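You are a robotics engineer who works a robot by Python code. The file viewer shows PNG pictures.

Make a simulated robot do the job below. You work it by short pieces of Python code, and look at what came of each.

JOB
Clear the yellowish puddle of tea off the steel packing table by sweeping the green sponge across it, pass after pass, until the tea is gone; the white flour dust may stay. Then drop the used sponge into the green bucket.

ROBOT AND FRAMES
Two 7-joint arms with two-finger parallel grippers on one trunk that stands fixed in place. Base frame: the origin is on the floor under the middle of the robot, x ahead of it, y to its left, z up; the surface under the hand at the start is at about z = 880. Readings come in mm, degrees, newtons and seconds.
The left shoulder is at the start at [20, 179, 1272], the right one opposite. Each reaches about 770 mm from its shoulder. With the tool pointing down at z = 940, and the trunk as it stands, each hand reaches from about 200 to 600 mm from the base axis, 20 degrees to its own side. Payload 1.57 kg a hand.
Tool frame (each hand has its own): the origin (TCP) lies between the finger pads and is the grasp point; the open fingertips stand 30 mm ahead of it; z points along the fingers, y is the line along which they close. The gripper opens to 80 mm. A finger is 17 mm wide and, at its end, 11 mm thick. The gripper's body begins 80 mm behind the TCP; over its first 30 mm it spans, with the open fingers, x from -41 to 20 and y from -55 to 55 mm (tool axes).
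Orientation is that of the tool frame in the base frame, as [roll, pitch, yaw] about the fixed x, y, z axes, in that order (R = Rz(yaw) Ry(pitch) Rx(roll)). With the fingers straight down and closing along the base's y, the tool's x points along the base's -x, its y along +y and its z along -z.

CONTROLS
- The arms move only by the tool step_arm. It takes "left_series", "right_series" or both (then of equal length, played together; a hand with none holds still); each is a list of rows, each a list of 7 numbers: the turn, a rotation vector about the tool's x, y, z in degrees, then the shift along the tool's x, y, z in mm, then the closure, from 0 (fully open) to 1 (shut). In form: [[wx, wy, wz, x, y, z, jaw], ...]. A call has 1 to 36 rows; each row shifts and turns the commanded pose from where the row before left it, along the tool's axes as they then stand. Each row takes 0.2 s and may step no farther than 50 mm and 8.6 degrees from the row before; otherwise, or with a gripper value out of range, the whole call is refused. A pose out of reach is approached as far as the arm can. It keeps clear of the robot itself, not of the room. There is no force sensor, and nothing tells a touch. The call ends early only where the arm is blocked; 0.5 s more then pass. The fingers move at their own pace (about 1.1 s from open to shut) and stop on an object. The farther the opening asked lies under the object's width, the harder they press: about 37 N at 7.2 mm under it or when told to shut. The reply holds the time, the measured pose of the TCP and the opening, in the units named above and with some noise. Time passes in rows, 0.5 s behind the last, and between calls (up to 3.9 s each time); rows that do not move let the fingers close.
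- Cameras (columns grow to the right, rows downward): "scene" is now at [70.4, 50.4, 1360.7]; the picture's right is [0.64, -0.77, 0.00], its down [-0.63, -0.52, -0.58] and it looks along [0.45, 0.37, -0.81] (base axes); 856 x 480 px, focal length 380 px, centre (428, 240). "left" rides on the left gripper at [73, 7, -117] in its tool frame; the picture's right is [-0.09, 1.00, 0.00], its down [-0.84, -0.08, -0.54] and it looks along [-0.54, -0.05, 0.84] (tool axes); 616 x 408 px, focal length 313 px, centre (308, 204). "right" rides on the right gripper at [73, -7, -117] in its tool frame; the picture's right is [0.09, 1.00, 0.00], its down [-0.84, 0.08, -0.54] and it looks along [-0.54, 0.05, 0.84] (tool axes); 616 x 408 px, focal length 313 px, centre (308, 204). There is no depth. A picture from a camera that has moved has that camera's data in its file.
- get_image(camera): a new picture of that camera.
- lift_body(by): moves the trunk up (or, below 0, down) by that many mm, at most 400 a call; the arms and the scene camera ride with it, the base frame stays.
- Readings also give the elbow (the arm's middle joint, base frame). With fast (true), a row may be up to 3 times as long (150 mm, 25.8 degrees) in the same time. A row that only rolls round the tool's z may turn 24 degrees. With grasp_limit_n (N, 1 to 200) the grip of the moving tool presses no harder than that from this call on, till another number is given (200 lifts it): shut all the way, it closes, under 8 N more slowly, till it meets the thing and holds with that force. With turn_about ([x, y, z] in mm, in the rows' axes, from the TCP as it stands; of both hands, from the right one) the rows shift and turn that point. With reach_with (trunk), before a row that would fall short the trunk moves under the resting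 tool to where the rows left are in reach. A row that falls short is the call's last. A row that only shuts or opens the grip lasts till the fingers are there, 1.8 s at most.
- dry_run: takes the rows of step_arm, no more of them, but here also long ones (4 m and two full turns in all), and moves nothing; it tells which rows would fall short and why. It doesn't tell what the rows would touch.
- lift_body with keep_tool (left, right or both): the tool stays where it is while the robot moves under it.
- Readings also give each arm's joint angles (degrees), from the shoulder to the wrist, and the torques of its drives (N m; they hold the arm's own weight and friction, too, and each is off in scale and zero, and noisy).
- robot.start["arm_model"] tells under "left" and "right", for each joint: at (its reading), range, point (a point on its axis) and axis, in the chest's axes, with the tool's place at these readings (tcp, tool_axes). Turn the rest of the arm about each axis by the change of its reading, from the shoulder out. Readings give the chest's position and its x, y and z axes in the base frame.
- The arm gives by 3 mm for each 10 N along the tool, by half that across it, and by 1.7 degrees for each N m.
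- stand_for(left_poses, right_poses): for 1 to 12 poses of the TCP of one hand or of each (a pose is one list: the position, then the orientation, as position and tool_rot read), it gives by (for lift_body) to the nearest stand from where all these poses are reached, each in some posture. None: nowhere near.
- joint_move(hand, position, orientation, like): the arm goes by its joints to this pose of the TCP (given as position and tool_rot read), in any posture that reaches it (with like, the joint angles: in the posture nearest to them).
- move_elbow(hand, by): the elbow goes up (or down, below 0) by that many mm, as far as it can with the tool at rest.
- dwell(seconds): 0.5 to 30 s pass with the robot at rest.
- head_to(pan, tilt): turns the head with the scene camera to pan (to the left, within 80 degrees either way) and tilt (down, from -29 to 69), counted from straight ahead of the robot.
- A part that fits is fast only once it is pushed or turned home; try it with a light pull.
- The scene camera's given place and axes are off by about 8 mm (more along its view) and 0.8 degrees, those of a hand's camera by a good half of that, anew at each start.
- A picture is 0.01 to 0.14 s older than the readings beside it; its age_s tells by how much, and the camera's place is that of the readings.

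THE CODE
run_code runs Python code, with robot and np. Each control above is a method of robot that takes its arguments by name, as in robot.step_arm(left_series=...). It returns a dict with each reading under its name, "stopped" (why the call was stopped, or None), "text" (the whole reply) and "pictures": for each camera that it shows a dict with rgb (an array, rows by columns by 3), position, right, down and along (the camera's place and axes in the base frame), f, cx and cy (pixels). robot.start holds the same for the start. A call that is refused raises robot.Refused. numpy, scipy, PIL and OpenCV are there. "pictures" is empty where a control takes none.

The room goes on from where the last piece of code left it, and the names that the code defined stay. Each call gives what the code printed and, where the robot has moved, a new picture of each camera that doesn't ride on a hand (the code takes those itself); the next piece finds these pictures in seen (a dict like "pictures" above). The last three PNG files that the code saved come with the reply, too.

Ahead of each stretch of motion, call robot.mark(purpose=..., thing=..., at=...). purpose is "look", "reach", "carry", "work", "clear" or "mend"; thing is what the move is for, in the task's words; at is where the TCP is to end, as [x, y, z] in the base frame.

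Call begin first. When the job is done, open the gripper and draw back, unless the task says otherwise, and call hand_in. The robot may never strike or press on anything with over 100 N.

Request:
begin()

```text
The code runs in /workdir/runs/start0.
t: 0.0
left_position: [328.8, 369.2, 1371.6]
left_tool_rot: [180.0, 0.0, -180.0]
left_grip_width: 80.0
left_joint angles: [-10.2, 132.8, 28.3, 76.1, 130.1, -109.9, 8.4]
left_joint torques: [6.39, 7.23, 4.46, -2.65, -0.13, 0.08, -0.02]
left_elbow: [81.3, 384.4, 1470.8]
right_position: [332.3, 65.7, 1420.0]
right_tool_rot: [180.0, 0.0, 180.0]
right_grip_width: 80.1
right_joint angles: [141.7, -4.2, -96.3, 48.3, -42.4, 115.2, -119.2]
right_joint torques: [8.67, 4.01, 3.0, -2.68, -0.01, 0.01, 0.02]
right_elbow: [200.3, -129.7, 1494.9]
trunk travel left (down, up): [-325.0, 245.0]
chest position: [0.2, -0.7, 1272.2]
chest axes: [[1.0, 0.0, 0.0], [0.0, 1.0, 0.0], [0.0, 0.0, 1.0]]
head pan, tilt: [39.8, 54.5]
at 0 s; pictures: scene
```

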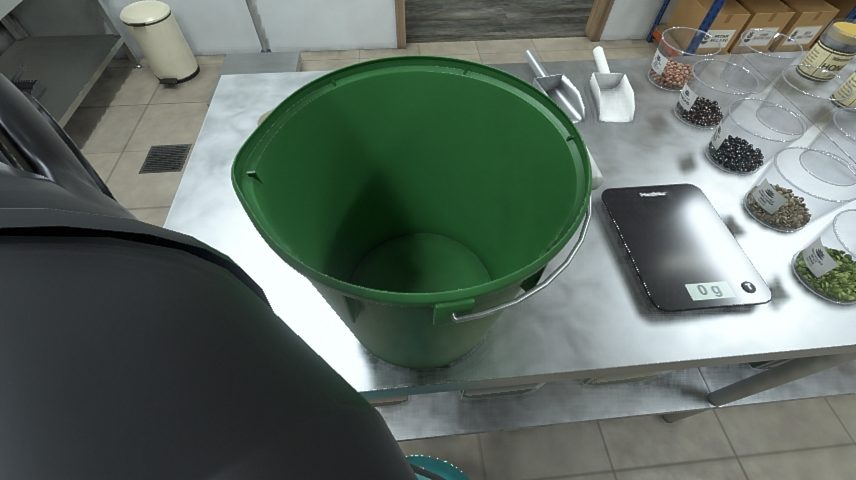

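```python
from PIL import Image
import json
print(robot.start.keys())
print(robot.start['arm_model'])
def sv(p,name,s=1):
    im=Image.fromarray(p['rgb'].astype('uint8'))
    if s!=1: im=im.resize((int(im.width*s),int(im.height*s)),Image.LANCZOS)
    im.save(name)
P={}
for c in ['left','right','scene']:
    r=robot.get_image(camera=c)
    p=r['pictures'][c]; P[c]=p
    print(c,{k:v for k,v in p.items() if k!='rgb'})
    sv(p,c+'.png',2)
print(r['text'])
```

```text
dict_keys(['stopped', 'text', 't', 'left_position', 'left_tool_rot', 'left_grip_width', 'left_joint angles', 'left_joint torques', 'left_elbow', 'right_position', 'right_tool_rot', 'right_grip_width', 'right_joint angles', 'right_joint torques', 'right_elbow', 'trunk travel left (down, up)', 'chest position', 'chest axes', 'head pan, tilt', 'pictures', 'arm_model'])
{'left': {'at': [-10.19, 132.84, 28.25, 76.14, 130.06, -109.92, 8.37], 'range': [[-66.0, 170.0], [-23.0, 147.0], [-147.0, 147.0], [2.0, 144.0], [-164.0, 164.0], [-115.0, 115.0], [-172.0, 172.0]], 'point': [[20.0, 113.2, 0.0], [20.0, 179.2, 0.0], [30.5, 243.3, 58.5], [81.3, 383.6, 200.1], [158.3, 394.2, 246.6], [328.3, 369.2, 308.9], [328.4, 369.2, 253.9]], 'axis': [[0.0, -1.0, 0.0], [0.9842, 0.0, -0.1769], [-0.1203, -0.7333, -0.6692], [0.3516, 0.5989, -0.7195], [-0.9302, 0.1368, -0.3407], [-0.1455, -0.9894, -0.0001], [-0.0001, -0.0001, 1.0]], 'slides': [False, False, False, False, False, False, False], 'tcp': [328.4, 369.2, 98.9], 'tool_axes': [[-1.0, -0.0002, -0.0001], [-0.0002, 1.0, 0.0001], [0.0001, 0.0001, -1.0]]}, 'right': {'at': [141.65, -4.22, -96.28, 48.29, -42.43, 115.16, -119.23], 'range': [[-66.0, 170.0], [-23.0, 147.0], [-147.0, 147.0], [2.0, 144.0], [-164.0, 164.0], [-115.0, 115.0], [-172.0, 172.0]], 'point': [[20.0, -113.2, 0.0], [20.0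, -179.2, 0.0], [74.1, -172.8, 68.3], [201.3, -129.7, 224.2], [251.6, -79.0, 279.8], [332.4, 65.2, 357.9], [332.4, 65.3, 302.9]], 'axis': [[0.0, -1.0, 0.0], [0.7843, 0.0, -0.6204], [0.6187, 0.0736, 0.7821], [-0.7845, 0.1091, 0.6104], [0.4418, 0.789, 0.4269], [-0.8726, 0.4884, 0.0004], [0.0006, 0.0018, -1.0]], 'slides': [False, False, False, False, False, False, False], 'tcp': [332.5, 65.6, 147.9], 'tool_axes': [[-1.0, 0.0001, -0.0006], [0.0001, 1.0, 0.0018], [0.0006, 0.0018, -1.0]]}}
left {'position': array([ 255.1,  375.3, 1487.8]), 'right': array([ 9.180e-02,  9.958e-01, -7.000e-04]), 'down': array([ 0.838 , -0.0768,  0.5403]), 'along': array([ 0.5379, -0.0503, -0.8415]), 'f': 313.1, 'cx': 308.0, 'cy': 204.0, 'age_s': 0.118}
right {'position': array([ 258.8,   59.1, 1536.5]), 'right': array([-0.093 ,  0.9957,  0.0012]), 'down': array([0.8365, 0.0775, 0.5424]), 'along': array([ 0.54  ,  0.0514, -0.8402]), 'f': 313.1, 'cx': 308.0, 'cy': 204.0, 'age_s': 0.107}
scene {'position': array([  70.4,   50.4, 1360.7]), 'right': array([ 0.6406, -0.7679,  0.    ]), 'down': array([-0.6255, -0.5218, -0.58  ]), 'along': array([ 0.4454,  0.3715, -0.8146]), 'f': 379.8, 'cx': 428.0, 'cy': 240.0, 'age_s': 0.112}
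taken
at 0 s; pictures: left.png, right.png, scene.png
```

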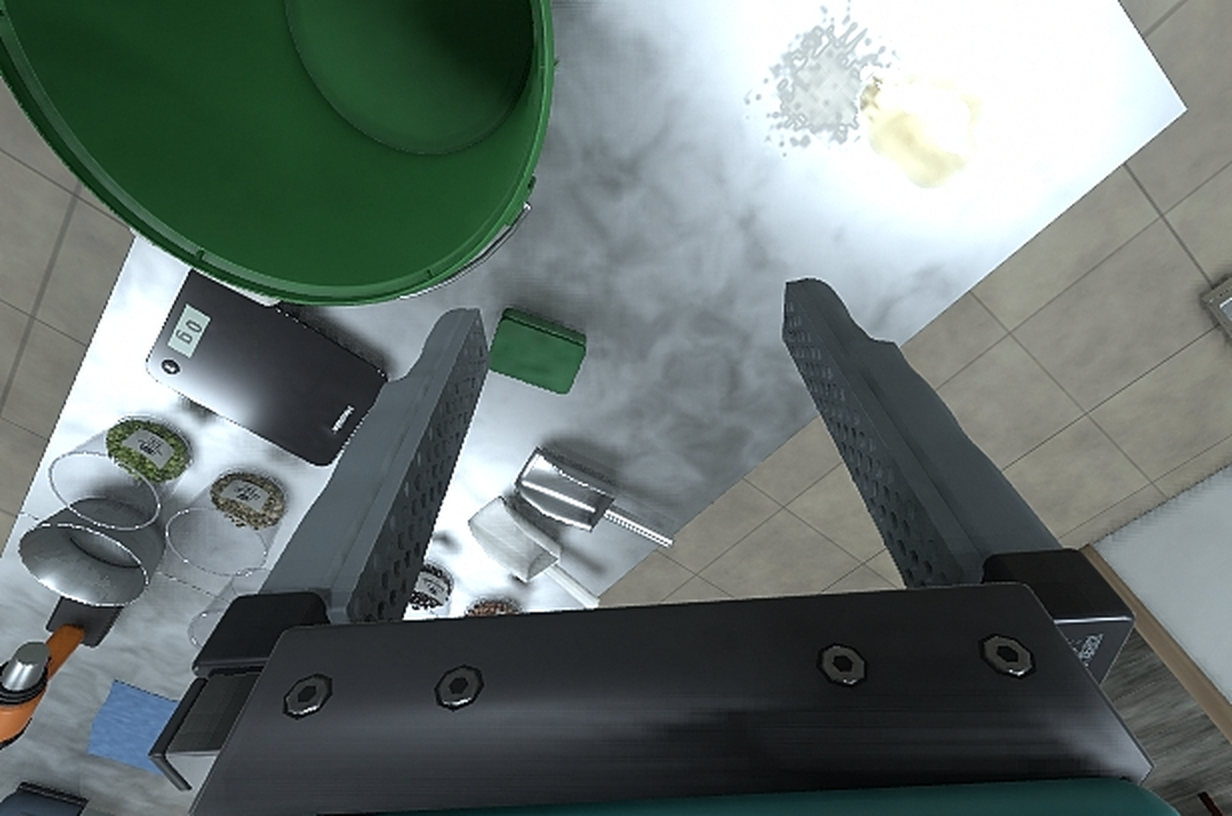

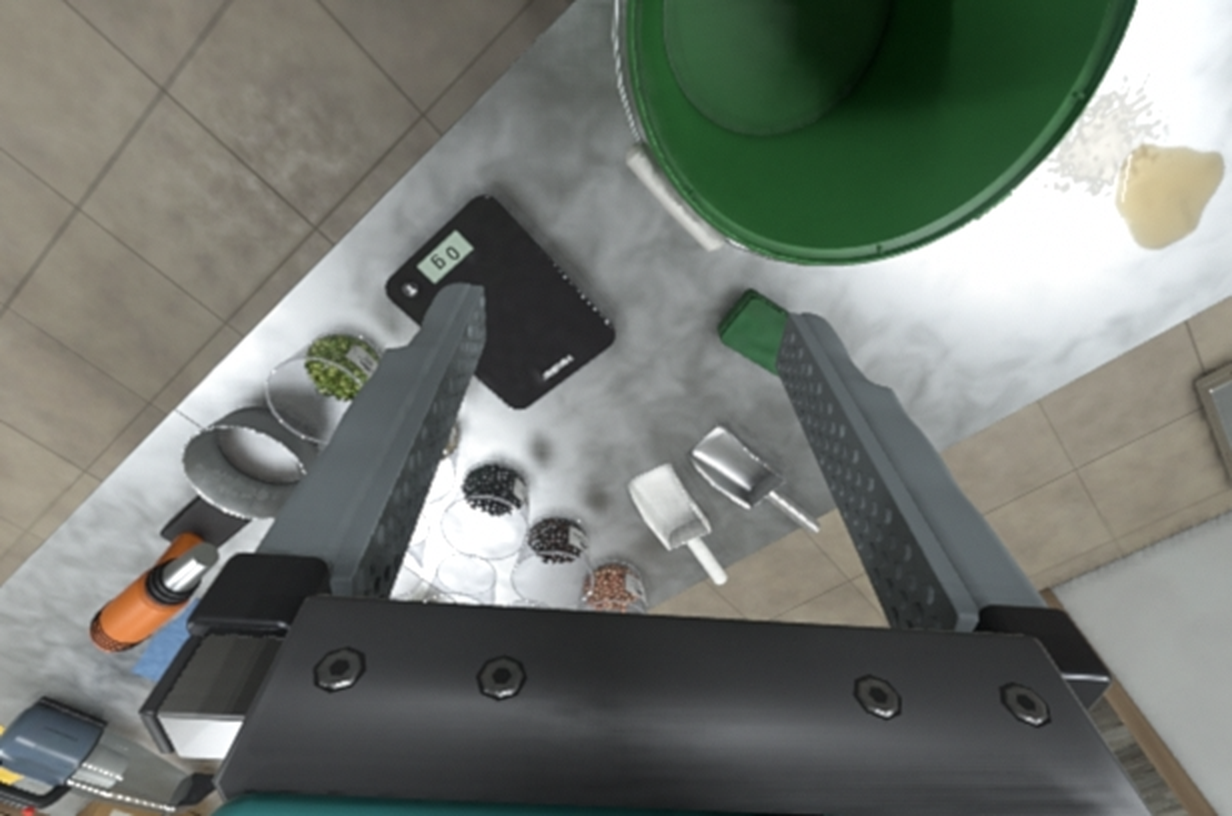

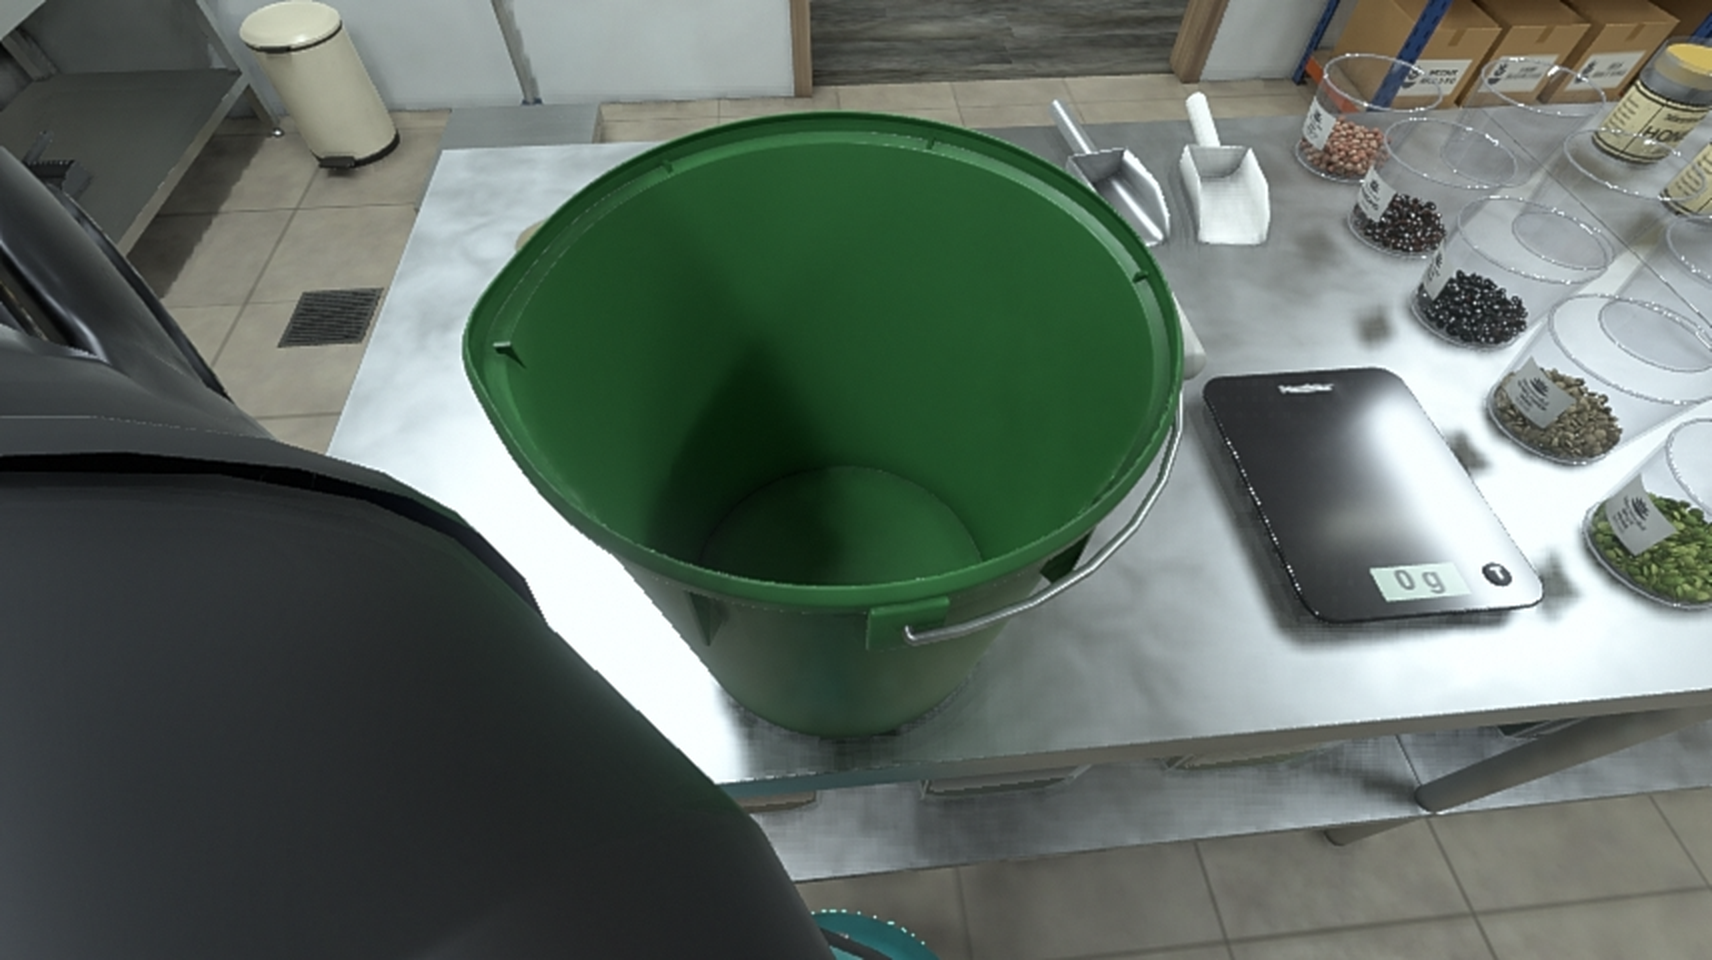

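```python
import cv2
def ray(p,u,v):
    d=p['along']+p['right']*(u-p['cx'])/p['f']+p['down']*(v-p['cy'])/p['f']
    return np.array(p['position'],float),d/np.linalg.norm(d)
def onz(p,u,v,z=880):
    o,d=ray(p,u,v); return o+d*(z-o[2])/d[2]
def proj(p,X):
    X=np.asarray(X,float)-p['position']
    z=X@p['along']
    return np.stack([p['cx']+p['f']*(X@p['right'])/z,p['cy']+p['f']*(X@p['down'])/z],-1)
def tri(obs):
    A=np.zeros((3,3));b=np.zeros(3)
    rs=[ray(*o) for o in obs]
    for o,d in rs:
        M=np.eye(3)-np.outer(d,d);A+=M;b+=M@o
    X=np.linalg.solve(A,b)
    return X,[float(np.linalg.norm(np.cross(X-o,d))) for o,d in rs]
def topview(p,x0,x1,y0,y1,z=880,s=1.0,grid=50):
    # image: up=+x, left=+y
    H=int((x1-x0)*s);W=int((y1-y0)*s)
    xs=x1-(np.arange(H)+.5)/s; ys=y1-(np.arange(W)+.5)/s
    X,Y=np.meshgrid(xs,ys,indexing='ij')
    uv=proj(p,np.stack([X,Y,np.full_like(X,z)],-1)).astype(np.float32)
    im=cv2.remap(p['rgb'].astype('uint8'),uv[...,0]-.5,uv[...,1]-.5,cv2.INTER_CUBIC)
    im=np.ascontiguousarray(im)
    if grid:
        for x in range(int(np.ceil(x0/grid)*grid),int(x1)+1,grid):
            r=int((x1-x)*s); cv2.line(im,(0,r),(12,r),(255,0,0),1); cv2.putText(im,str(x),(14,r+4),0,0.4,(255,0,0),1)
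            for y in range(int(np.ceil(y0/grid)*grid),int(y1)+1,grid):
                cv2.circle(im,(int((y1-y)*s),r),1,(255,0,0),-1)
        for y in range(int(np.ceil(y0/grid)*grid),int(y1)+1,grid):
            c=int((y1-y)*s); cv2.putText(im,str(y),(c-12,12),0,0.4,(255,0,0),1)
    return im
for c in P:
    Image.fromarray(topview(P[c],0,900,-100,900,s=1.1)).save('top_'+c+'.png')
print(tri([(P['left'],932/2,186/2),(P['right'],1152/2,249/2)]))
print('scale corner',tri([(P['left'],325/2,464/2),(P['right'],520/2,407/2),(P['scene'],1390/2,368/2)]))
print('scoop',tri([(P['left'],672/2,543/2),(P['right'],817/2,528/2),(P['scene'],1057/2,102/2)]))
```

```text
(array([427.38527359, 662.04094212, 869.9890661 ]), [0.6001505158809551, 0.6001505158809949])
scale corner (array([673.27313768,  -9.18433098, 910.08044165]), [4.770915319876571, 7.666985834502647, 5.814754608341444])
scoop (array([812.8896889 , 388.07726793, 932.97507234]), [4.392990091777055, 11.09347921771612, 8.093743734775067])
at 0 s; pictures: top_left.png, top_right.png, top_scene.png
```

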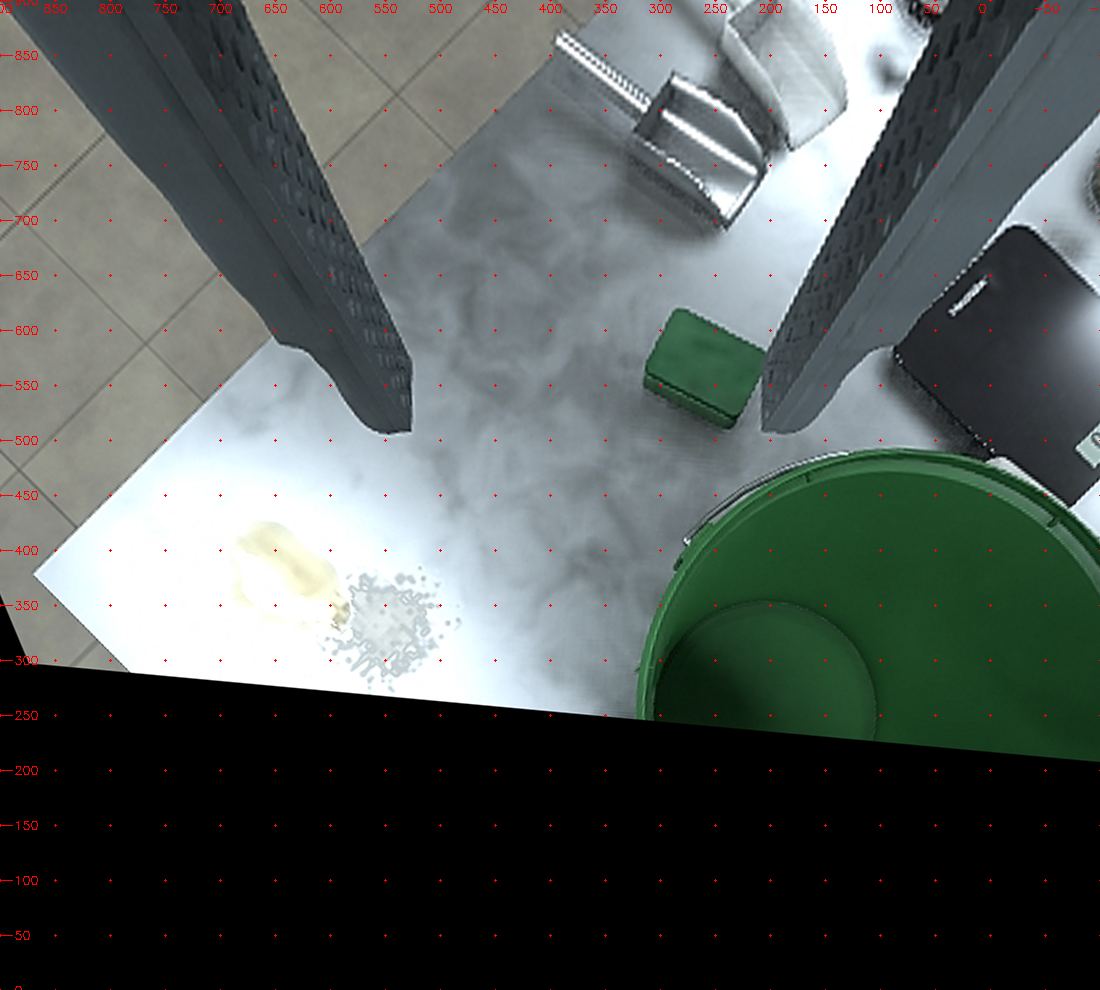

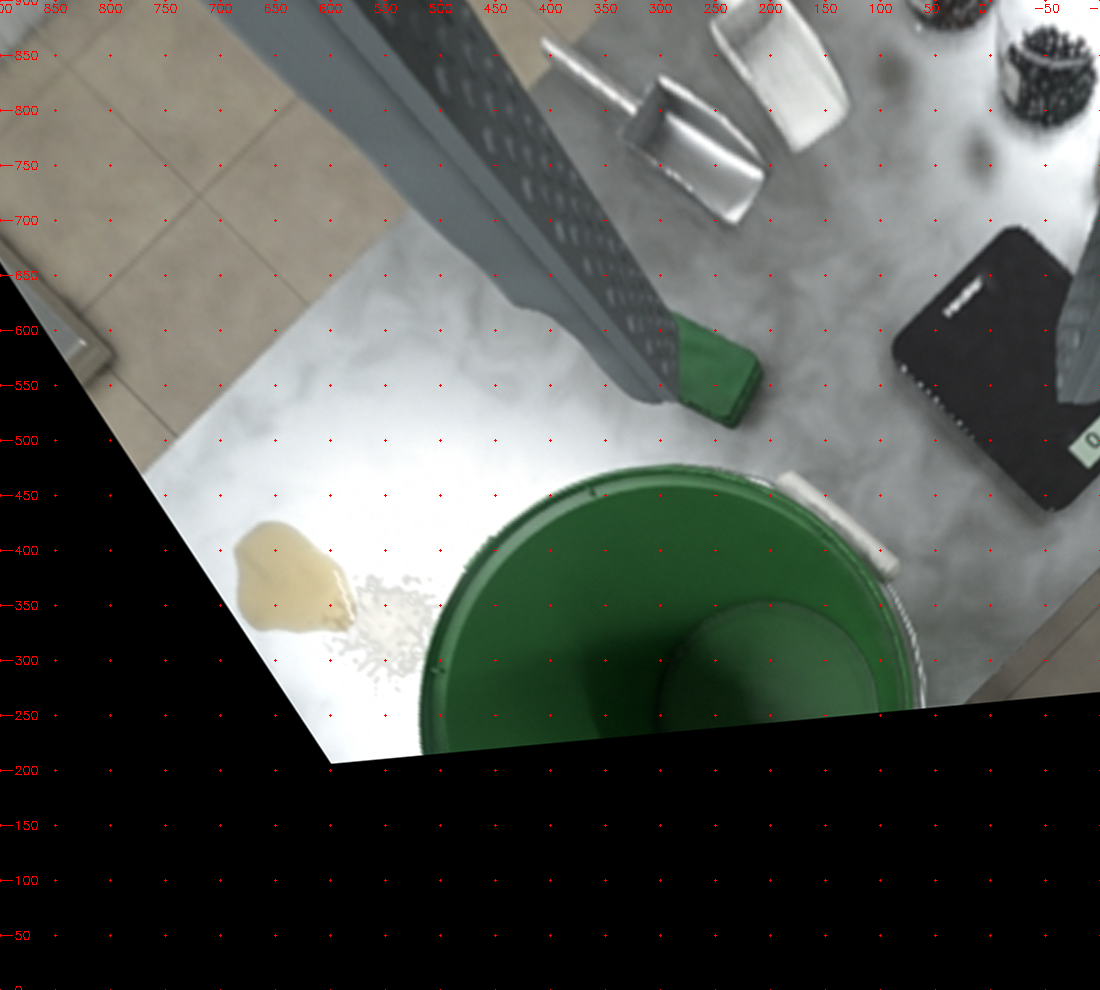

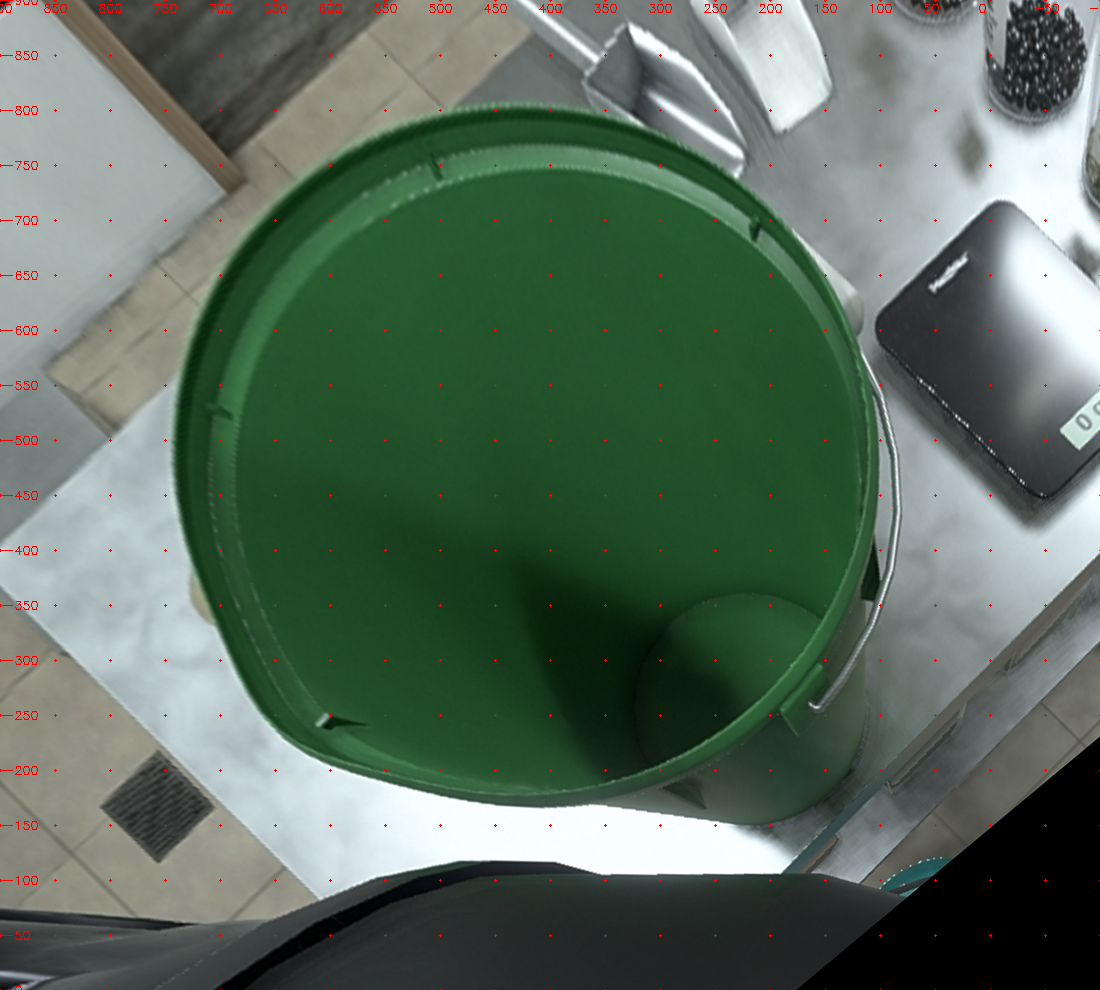

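```python
def crop(p,u0,v0,u1,v1,s,name,step=10):
    im=Image.fromarray(p['rgb'].astype('uint8')).crop((u0,v0,u1,v1)).resize(((u1-u0)*s,(v1-v0)*s),Image.BICUBIC)
    a=np.array(im)
    for u in range((u0//step+1)*step,u1,step):
        cv2.line(a,((u-u0)*s,0),((u-u0)*s,8),(255,0,0),1); cv2.putText(a,str(u),((u-u0)*s-12,20),0,0.4,(255,0,0),1)
    for v in range((v0//step+1)*step,v1,step):
        cv2.line(a,(0,(v-v0)*s),(8,(v-v0)*s),(255,0,0),1); cv2.putText(a,str(v),(10,(v-v0)*s+4),0,0.4,(255,0,0),1)
    Image.fromarray(a).save(name)
def avg(c,n=6):
    ps=[robot.get_image(camera=c)['pictures'][c] for i in range(n)]
    p=dict(ps[0]); p['rgb']=np.mean([q['rgb'] for q in ps],0)
    for k in ['position','right','down','along']: p[k]=np.mean([q[k] for q in ps],0)
    return p
P={c:avg(c,4) for c in ['left','right','scene']}
crop(P['left'],230,140,310,210,12,'a.png')
crop(P['right'],345,130,425,200,12,'b.png')
# rim
from scipy.optimize import least_squares
rim={'left':[(0,75),(60,170),(130,232),(200,278),(330,304),(420,292),(500,228),(545,130),(553,30)],
'right':[(627,20),(635,110),(690,205),(760,255),(850,265),(950,235),(1040,165),(1110,65)],
'scene':[(830,112),(1000,138),(1130,230),(1184,350),(700,130),(560,208)]}
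def res(q):
    out=[]
    for c in rim:
        for u,v in rim[c]:
            X=onz(P[c],u/2,v/2,q[2]); out.append(np.hypot(X[0]-q[0],X[1]-q[1])-q[3])
    return out
s=least_squares(res,[250,200,1130,150]);print(s.x,np.round(s.fun,1))
```

```text
[ 251.29201059  207.22920535 1152.49117799  135.31124222] [ -9.3  -4.1  -4.   -0.9  -2.7   1.9   2.2   2.9   3.2   6.7   8.6   5.4
   3.7  -1.9  -6.7 -11.6 -14.5   5.9   4.   -2.9  -1.7   8.9   6.9]
at 0 s; pictures: a.png, b.png
```

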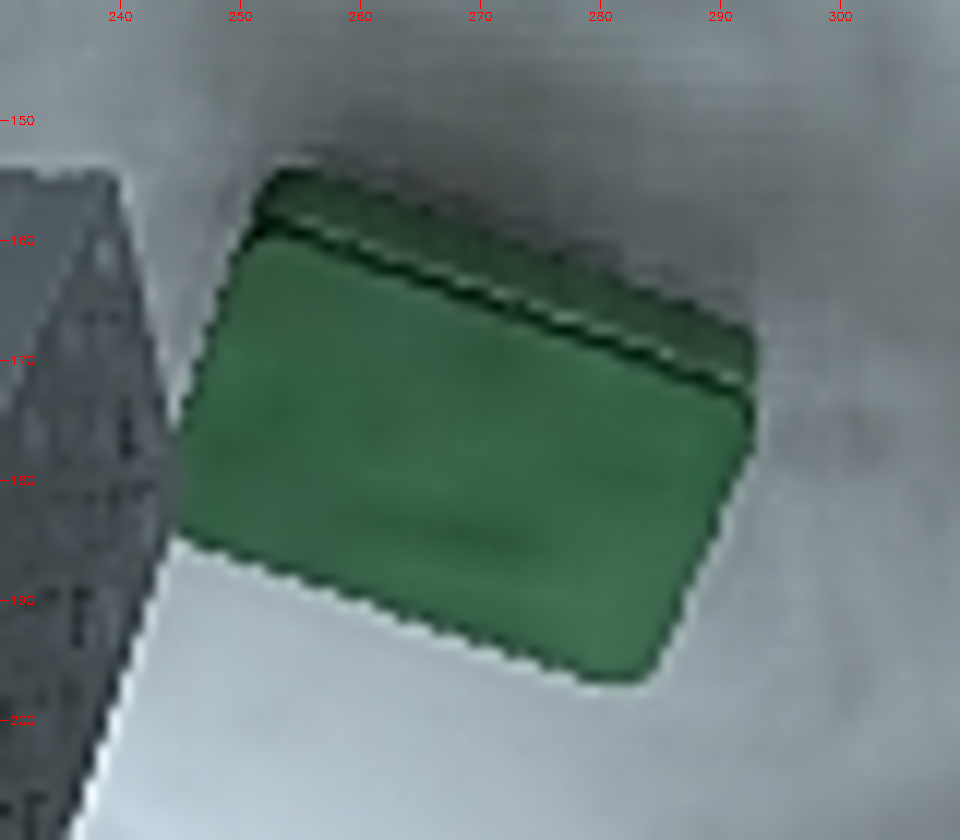

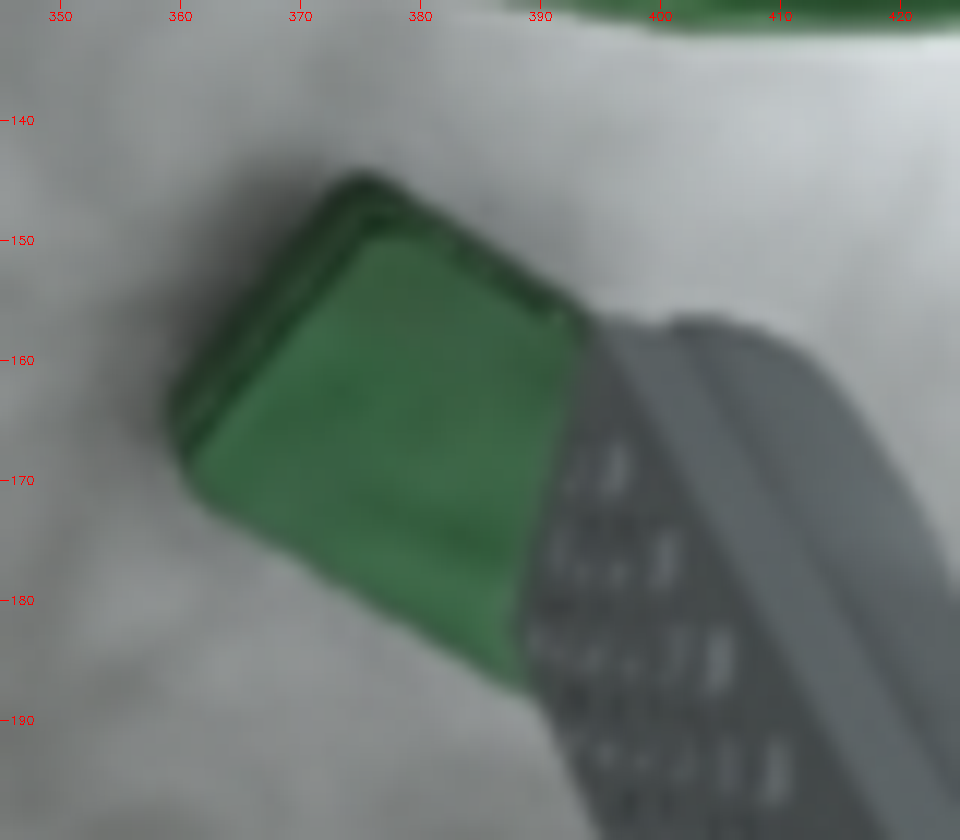

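```python
obs=[('left',-1,-1,1,251.3,158.3),('left',1,-1,1,294,173.7),('left',1,1,1,283.5,198.5),('left',-1,1,1,242.3,184),('left',-1,-1,0,253,153),('left',1,-1,0,294,167.5),
('right',-1,-1,1,376.5,148.2),('right',-1,1,1,360,170.3),('right',-1,-1,0,375,143.3),('right',-1,1,0,358,165)]
def corner(q,a,b,t):
    cx,cy,th,L,W,z0,H=q
    e1=np.array([np.cos(th),np.sin(th),0]);e2=np.array([np.sin(th),-np.cos(th),0])
    return np.array([cx,cy,z0+H*t])+a*L/2*e1+b*W/2*e2
def res(q):
    return np.concatenate([proj(P[c],corner(q,a,b,t))-[u,v] for c,a,b,t,u,v in obs])
s=least_squares(res,[560,260,1.1,90,60,880,30]);print(s.x,np.degrees(s.x[2]),np.round(s.fun,1))
from scipy.spatial.transform import Rotation as Rot
def Rm(rpy): return Rot.from_euler('xyz',rpy,degrees=True).as_matrix()
def rpy(R): return Rot.from_matrix(R).as_euler('xyz',degrees=True)
print(robot.stand_for(left_poses=[[555,262,915,180,0,180+63],[380,640,915,180,0,180+63],[450,700,915,180,0,180+63],[250,210,1220,180,0,180+63]]))
print(robot.stand_for(left_poses=[[555,262,915,180,0,180-27],[380,640,915,180,0,180-27],[450,700,915,180,0,180-27],[250,210,1220,180,0,180-27]]))
```

```text
[559.86418524 261.41068049   1.09766616  93.1594374   63.75196195
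 872.01894163  28.56807963] 62.89163805048224 [-0.4  0.3 -0.3  0.1  0.1 -0.7  0.3 -0.  -0.  -0.1  0.3  0.3  0.9  0.
 -0.6  0.2 -0.  -0.1 -0.3 -0. ]
{'stopped': None, 'text': 'by: None', 'by': None, 'pictures': {}}
{'stopped': None, 'text': 'by: None', 'by': None, 'pictures': {}}
at 0 s; pictures: scene
```

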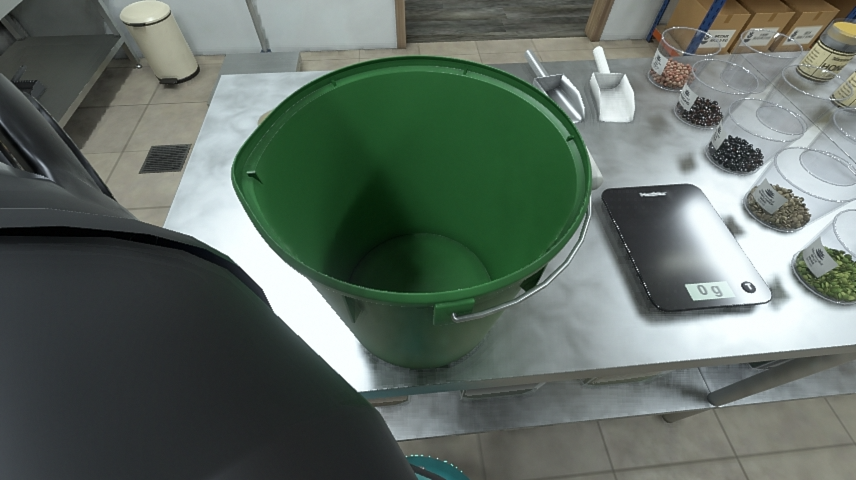

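```python
AM=robot.start['arm_model']['left']
q0=np.array(AM['at']);RNG=np.array(AM['range']);PT=np.array(AM['point']);AX=np.array(AM['axis']);AX/=np.linalg.norm(AX,axis=1)[:,None]
T0=np.array(AM['tcp']);R0=np.array(AM['tool_axes']).T
def fk(q,ch=1272.2):
    R=np.eye(3);t=np.zeros(3);pts=[];axs=[]
    for i in range(7):
        pts.append(R@PT[i]+t);axs.append(R@AX[i])
        Ri=Rot.from_rotvec(AX[i]*np.radians(q[i]-q0[i])).as_matrix()
        t=t+R@(PT[i]-Ri@PT[i]);R=R@Ri
    o=np.array([0,0,ch])
    return R@T0+t+o,R@R0,np.array(pts)+o,np.array(axs)
def toolR(yaw,tilt):
    # lean: fingers point down and outward along azimuth yaw; camera on the near side
    return Rot.from_euler('z',yaw,degrees=True).as_matrix()@Rot.from_euler('y',-tilt,degrees=True).as_matrix()@np.diag([-1,1,-1.])
BC=np.array([251,207.]);BR=142;BZ=1153
def dbucket(X):
    X=np.atleast_2d(X);r=np.hypot(X[:,0]-BC[0],X[:,1]-BC[1])
    a=np.array([103,880.]);b=np.array([BR,BZ]);p=np.stack([r,X[:,2]],1)
    t=np.clip((p-a)@(b-a)/((b-a)@(b-a)),0,1)
    return np.linalg.norm(p-a-t[:,None]*(b-a),axis=1)
def clear(q,ch):
    T,R,p,a=fk(q,ch)
    s=np.linspace(0,1,30)[:,None]
    up=p[1]-a[2]*291*s; fo=p[5]+a[4]*269*s; ha=p[5]+R[:,2]*130*s
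    return [round(float(dbucket(x).min())) for x in (up,fo,ha,p[3],T+R@[73,7,-117])]
def ik(T,R,ch,qi,w=0.02,qref=None,elbow=None):
    qref=qi if qref is None else qref
    def f(q):
        t,r,p,a=fk(q,ch)
        e=[t-T,Rot.from_matrix(r@R.T).as_rotvec()*300,w*(q-qref)]
        if elbow is not None: e.append(0.01*(p[3]-elbow))
        return np.concatenate(e)
    s=least_squares(f,np.clip(qi,RNG[:,0]+1.01,RNG[:,1]-1.01),bounds=(RNG[:,0]+1,RNG[:,1]-1))
    return s.x,np.linalg.norm(s.fun[:6])
print(toolR(63,25).round(2),rpy(toolR(63,25)))
for tilt in [15,20,25,30]:
  for ch in [1242,1272,1302]:
    R=toolR(63,tilt);G=np.array([557,256,893.]);T=G-R[:,2]*22
    for el in [(300,200,1500),(300,400,1400)]:
        q,e=ik(T,R,ch,q0,w=0.0005,elbow=np.array(el))
        print(tilt,ch,round(e,1),q.round(),fk(q,ch)[2][3].round(),clear(q,ch))
```

```text
[[-0.41 -0.89  0.19]
 [-0.81  0.45  0.38]
 [-0.42  0.   -0.91]] [-180.   25. -117.]
15 1242 84.5 [-65. 146.  30.  87. 100. -45. 107.] [ 256.  330. 1325.] [118, 54, 64, 173, 56]
15 1242 84.5 [-65. 146.  30.  87. 100. -45. 107.] [ 256.  330. 1325.] [118, 54, 64, 173, 56]
15 1272 101.5 [-65. 146.  27.  89.  98. -40. 109.] [ 256.  331. 1354.] [146, 58, 58, 202, 44]
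15 1272 101.5 [-65. 146.  27.  89.  98. -40. 109.] [ 256.  331. 1354.] [146, 58, 58, 202, 44]
15 1302 120.1 [-65. 146.  24.  91.  96. -36. 111.] [ 255.  333. 1383.] [173, 61, 54, 231, 32]
15 1302 120.1 [-65. 146.  24.  91.  96. -36. 111.] [ 255.  333. 1383.] [173, 61, 54, 231, 32]
20 1242 87.2 [-65. 146.  31.  90.  92. -47. 113.] [ 256.  330. 1325.] [118, 46, 55, 173, 54]
20 1242 87.2 [-65. 146.  31.  90.  92. -47. 113.] [ 256.  330. 1325.] [118, 46, 55, 173, 54]
20 1272 104.4 [-65. 146.  28.  92.  90. -42. 116.] [ 256.  331. 1354.] [146, 50, 50, 202, 42]
20 1272 104.4 [-65. 146.  28.  92.  90. -42. 116.] [ 256.  331. 1354.] [146, 50, 50, 202, 42]
20 1302 123.2 [-65. 146.  25.  93.  88. -39. 118.] [ 256.  332. 1383.] [173, 54, 47, 231, 30]
20 1302 123.2 [-65. 146.  25.  93.  88. -39. 118.] [ 256.  332. 1383.] [173, 54, 47, 231, 30]
25 1242 91.5 [-65. 146.  31.  92.  85. -49. 120.] [ 256.  330. 1326.] [118, 38, 46, 174, 51]
25 1242 91.5 [-65. 146.  31.  92.  85. -49. 120.] [ 256.  330. 1326.] [118, 38, 46, 174, 51]
25 1272 108.8 [-65. 146.  28.  94.  83. -45. 122.] [ 256.  331. 1355.] [146, 42, 42, 202, 39]
25 1272 108.8 [-65. 146.  28.  94.  83. -45. 122.] [ 256.  331. 1355.] [146, 42, 42, 202, 39]
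25 1302 127.7 [-65. 146.  25.  95.  81. -41. 125.] [ 256.  332. 1384.] [173, 47, 40, 231, 28]
25 1302 127.7 [-65. 146.  25.  95.  81. -41. 125.] [ 256.  332. 1384.] [173, 47, 40, 231, 28]
30 1242 97.1 [-65. 146.  32.  95.  78. -52. 125.] [ 256.  330. 1326.] [118, 30, 37, 174, 48]
30 1242 97.1 [-65. 146.  32.  95.  78. -52. 125.] [ 256.  330. 1326.] [118, 30, 37, 174, 48]
30 1272 114.7 [-65. 146.  29.  96.  76. -48. 127.] [ 256.  331. 1355.] [146, 34, 33, 203, 36]
30 1272 114.7 [-65. 146.  29.  96.  76. -48. 127.] [ 256.  331. 1355.] [146, 34, 33, 203, 36]
30 1302 133.7 [-65. 146.  26.  97.  74. -44. 130.] [ 256.  332. 1384.] [173, 41, 34, 231, 25]
30 1302 133.7 [-65. 146.  26.  97.  74. -44. 130.] [ 256.  332. 1384.] [173, 41, 34, 231, 25]
at 0 s; pictures: none, as the robot has not moved
```

```python
rng=np.random.default_rng(0)
def sols(T,R,ch,n=30):
    out=[]
    for i in range(n):
        qi=np.array([rng.uniform(30,130),rng.uniform(-10,60),rng.uniform(-140,140),rng.uniform(20,90),rng.uniform(-160,160),rng.uniform(-90,90),rng.uniform(-160,160)])
        q,e=ik(T,R,ch,qi,w=0.003)
        if e<0.5: out.append(q)
    return out
for tilt in [20,25]:
  for ch in [1272]:
    R=toolR(63,tilt);G=np.array([557,256,893.]);T=G-R[:,2]*22
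    S=sols(T,R,ch,50)
    S.sort(key=lambda q:-clear(q,ch)[1])
    for q in S[:22]: print(tilt,ch,q.round(),fk(q,ch)[2][3].round(),clear(q,ch))
```

```text
20 1272 [  93.  -14.  146.   53.   25.   38. -123.] [ 307.  123. 1264.] [124, 58, 134, 118, 131]
20 1272 [  93.   16. -146.   53.  107.  -52.   99.] [ 305.  243. 1264.] [124, 51, 133, 135, 131]
20 1272 [  93.   16. -146.   53.  -73.   52.  -81.] [ 306.  242. 1264.] [124, 51, 134, 135, 131]
20 1272 [  88.  -20.  129.   53.   48.   43. -133.] [ 301.  102. 1244.] [110, 51, 134, 95, 131]
20 1272 [  86.  -21.  124.   53.   54.   45. -135.] [ 299.   98. 1237.] [101, 47, 134, 87, 131]
20 1272 [  84.  -22.  119.   53. -121.  -46.   43.] [ 296.   93. 1230.] [92, 44, 133, 79, 131]
20 1272 [  84.  -22.  119.   53. -121.  -46.   43.] [ 296.   93. 1230.] [92, 44, 133, 79, 131]
20 1272 [  84.  -22.  119.   53.   59.   46. -137.] [ 296.   93. 1230.] [92, 44, 134, 79, 131]
20 1272 [  84.  -22.  119.   53. -121.  -46.   43.] [ 296.   93. 1230.] [92, 44, 133, 79, 131]
20 1272 [  84.  -22.  119.   53. -121.  -46.   43.] [ 296.   93. 1230.] [92, 44, 133, 79, 131]
20 1272 [  84.  -22.  119.   53.   60.   47. -137.] [ 296.   93. 1230.] [91, 44, 134, 79, 131]
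20 1272 [  84.  -22.  119.   53. -121.  -46.   43.] [ 296.   93. 1230.] [92, 44, 133, 79, 131]
20 1272 [  88.   21. -128.   53.  -89.   60.  -79.] [ 298.  264. 1242.] [115, 39, 134, 112, 131]
20 1272 [  87.   22. -126.   53.   89.  -61.  101.] [ 298.  266. 1240.] [114, 38, 133, 110, 131]
20 1272 [  86.   22. -124.   53.  -92.   62.  -79.] [ 297.  267. 1238.] [113, 37, 134, 108, 131]
20 1272 [  86.   22. -125.   53.   88.  -61.  101.] [ 297.  267. 1239.] [113, 37, 133, 108, 131]
20 1272 [  85.   23. -122.   53.  -94.   63.  -79.] [ 296.  269. 1235.] [109, 35, 134, 104, 131]
20 1272 [  85.   23. -120.   53.  -96.   63.  -79.] [ 295.  271. 1232.] [106, 33, 134, 102, 131]
20 1272 [  84.   24. -118.   53.   82.  -64.  101.] [ 294.  273. 1229.] [102, 31, 133, 99, 131]
20 1272 [  82.   24. -114.   53.   79.  -66.  100.] [ 292.  275. 1224.] [95, 28, 133, 94, 131]
20 1272 [  81.   25. -110.   53. -104.   68.  -80.] [ 290.  277. 1218.] [88, 24, 134, 90, 131]
20 1272 [  81.   25. -110.   53.   76.  -68.  100.] [ 290.  277. 1218.] [88, 24, 133, 89, 131]
25 1272 [  93.  -17.  146.   56. -161.  -34.   64.] [ 304.  109. 1264.] [124, 56, 128, 115, 130]
25 1272 [  93.  -17.  146.   56.   19.   34. -116.] [ 304.  109. 1264.] [124, 56, 128, 115, 130]
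25 1272 [  92.  -18.  143.   56.   24.   34. -119.] [ 302.  104. 1260.] [123, 55, 128, 111, 130]
25 1272 [  89.  -22.  132.   56. -140.  -37.   54.] [ 297.   90. 1247.] [113, 50, 128, 95, 130]
25 1272 [  89.  -22.  132.   56. -140.  -37.   54.] [ 297.   90. 1247.] [113, 50, 128, 95, 130]
25 1272 [  89.  -22.  132.   56.   40.   37. -126.] [ 297.   90. 1246.] [112, 50, 128, 95, 130]
25 1272 [  89.  -22.  132.   56. -140.  -37.   54.] [ 297.   90. 1247.] [113, 50, 128, 95, 130]
25 1272 [  93.   15. -146.   56.  -81.   53.  -72.] [ 307.  237. 1264.] [124, 46, 128, 136, 130]
25 1272 [  93.   15. -146.   56.   99.  -53.  108.] [ 307.  238. 1264.] [124, 46, 128, 136, 130]
25 1272 [  93.   15. -146.   56.   99.  -53.  108.] [ 307.  238. 1264.] [124, 46, 128, 136, 130]
25 1272 [  93.   15. -146.   56.  -81.   53.  -72.] [ 307.  237. 1264.] [124, 46, 128, 136, 130]
25 1272 [  93.   15. -146.   56.  -81.   53.  -72.] [ 307.  237. 1264.] [124, 46, 128, 136, 130]
25 1272 [  93.   15. -146.   56.  -81.   53.  -72.] [ 307.  237. 1264.] [124, 46, 128, 136, 130]
25 1272 [  93.   15. -146.   56.  -81.   53.  -72.] [ 307.  237. 1264.] [124, 46, 128, 136, 130]
25 1272 [  89.   20. -132.   56.  -94.   60.  -72.] [ 301.  257. 1247.] [117, 36, 128, 118, 130]
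25 1272 [  88.   20. -131.   56.  -94.   60.  -72.] [ 301.  258. 1245.] [116, 35, 128, 117, 130]
25 1272 [  87.   21. -127.   56.  -98.   62.  -72.] [ 299.  262. 1240.] [114, 32, 128, 111, 130]
25 1272 [  86.   21. -126.   56.  -99.   62.  -72.] [ 298.  263. 1238.] [113, 31, 128, 110, 130]
25 1272 [  85.   22. -123.   56. -101.   64.  -73.] [ 297.  266. 1233.] [110, 28, 128, 105, 130]
25 1272 [  85.   22. -122.   56.   78.  -64.  107.] [ 296.  267. 1233.] [109, 28, 128, 104, 130]
25 1272 [  81.   24. -111.   56. -110.   69.  -74.] [ 291.  274. 1217.] [88, 18, 128, 90, 130]
25 1272 [ 48.  13. -29.  56.   5. -91.  77.] [ 249.  230. 1097.] [28, 4, 128, 110, 130]
at 0 s; pictures: none, as the robot has not moved
```

```python
for zz in [1150]:
    ims=[topview(P[c],60,460,20,420,z=zz,s=1.6) for c in ['left','right','scene']]
    Image.fromarray(np.hstack(ims)).save('a.png')
def ik3(T,R,ch,qi,q3):
    def f(x):
        q=np.insert(x,2,q3);t,r,p,a=fk(q,ch)
        return np.concatenate([t-T,Rot.from_matrix(r@R.T).as_rotvec()*300])
    lo=np.delete(RNG[:,0],2)+1;hi=np.delete(RNG[:,1],2)-1
    s=least_squares(f,np.clip(np.delete(qi,2),lo+.01,hi-.01),bounds=(lo,hi))
    return np.insert(s.x,2,q3),np.linalg.norm(s.fun)
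for tilt in [5,10,15,20,25]:
  for ch in [1212,1242,1272,1302,1332,1362]:
    R=toolR(63,tilt);G=np.array([560,261,895.]);T=G-R[:,2]*22
    q,e=ik3(T,R,ch,np.array([93,16,-146,53,107,-52,99.]),-143)
    if e<1: print(tilt,ch,round(e,1),q.round(),fk(q,ch)[2][3].round(),clear(q,ch))
```

```text
5 1212 0.0 [  97.   20. -143.   43.  130.  -63.   74.] [ 300.  262. 1225.] [70, 51, 162, 99, 139]
5 1242 0.0 [  93.   18. -143.   39.  131.  -61.   73.] [ 302.  255. 1232.] [93, 54, 162, 107, 139]
5 1272 0.0 [  87.   16. -143.   32.  133.  -60.   70.] [ 303.  244. 1234.] [114, 54, 162, 113, 139]
5 1302 0.0 [  77.   10. -143.   14.  138.  -64.   63.] [ 297.  215. 1214.] [122, 41, 162, 114, 139]
10 1212 0.0 [  99.   20. -143.   50.  122.  -59.   83.] [ 299.  264. 1236.] [73, 51, 152, 107, 136]
10 1242 0.0 [  95.   19. -143.   47.  122.  -57.   82.] [ 302.  258. 1244.] [96, 55, 152, 114, 136]
10 1272 0.0 [  90.   17. -143.   41.  123.  -56.   80.] [ 303.  249. 1248.] [119, 57, 152, 121, 136]
10 1302 0.0 [  84.   15. -143.   33.  126.  -55.   76.] [ 302.  236. 1248.] [138, 56, 152, 126, 136]
10 1332 0.7 [  73.    8. -143.   12.  132.  -59.   67.] [ 291.  203. 1224.] [134, 40, 151, 124, 136]
15 1212 0.0 [ 101.   20. -143.   56.  114.  -58.   91.] [ 298.  264. 1242.] [75, 49, 143, 112, 134]
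15 1242 0.0 [  96.   19. -143.   52.  114.  -56.   90.] [ 302.  258. 1250.] [98, 53, 143, 120, 134]
15 1272 0.0 [  91.   17. -143.   47.  114.  -54.   89.] [ 303.  250. 1256.] [121, 55, 143, 127, 134]
15 1302 0.0 [  86.   15. -143.   40.  116.  -52.   87.] [ 303.  239. 1258.] [142, 56, 143, 133, 134]
15 1332 0.0 [  79.   12. -143.   30.  119.  -52.   82.] [ 299.  221. 1254.] [150, 52, 143, 137, 134]
20 1212 0.0 [ 101.   20. -143.   60.  106.  -58.   99.] [ 299.  261. 1245.] [75, 45, 136, 116, 133]
20 1242 0.0 [  97.   18. -143.   56.  105.  -55.   99.] [ 302.  255. 1254.] [99, 49, 136, 124, 133]
20 1272 0.0 [  92.   17. -143.   52.  105.  -53.   98.] [ 304.  247. 1260.] [122, 51, 136, 131, 133]
20 1302 0.0 [  87.   15. -143.   46.  106.  -52.   96.] [ 304.  237. 1263.] [144, 52, 136, 137, 133]
20 1332 0.0 [  80.   12. -143.   37.  109.  -50.   93.] [ 301.  223. 1262.] [155, 50, 136, 141, 133]
20 1362 0.0 [  70.    6. -143.   17.  116.  -52.   82.] [ 287.  193. 1242.] [150, 39, 136, 137, 133]
25 1212 0.0 [ 102.   19. -143.   63.   98.  -58.  106.] [ 300.  256. 1246.] [76, 39, 130, 118, 132]
25 1242 0.0 [  97.   18. -143.   60.   97.  -56.  107.] [ 303.  251. 1254.] [99, 43, 130, 125, 132]
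25 1272 0.0 [  92.   16. -143.   55.   97.  -54.  106.] [ 305.  243. 1260.] [122, 45, 130, 132, 132]
25 1302 0.0 [  87.   14. -143.   49.   97.  -52.  105.] [ 305.  233. 1264.] [144, 47, 130, 138, 132]
25 1332 0.0 [  81.   11. -143.   41.   99.  -51.  102.] [ 302.  220. 1264.] [158, 45, 130, 143, 132]
25 1362 0.0 [  73.    7. -143.   27.  104.  -50.   95.] [ 291.  199. 1254.] [157, 39, 130, 143, 132]
at 0 s; pictures: a.png
```

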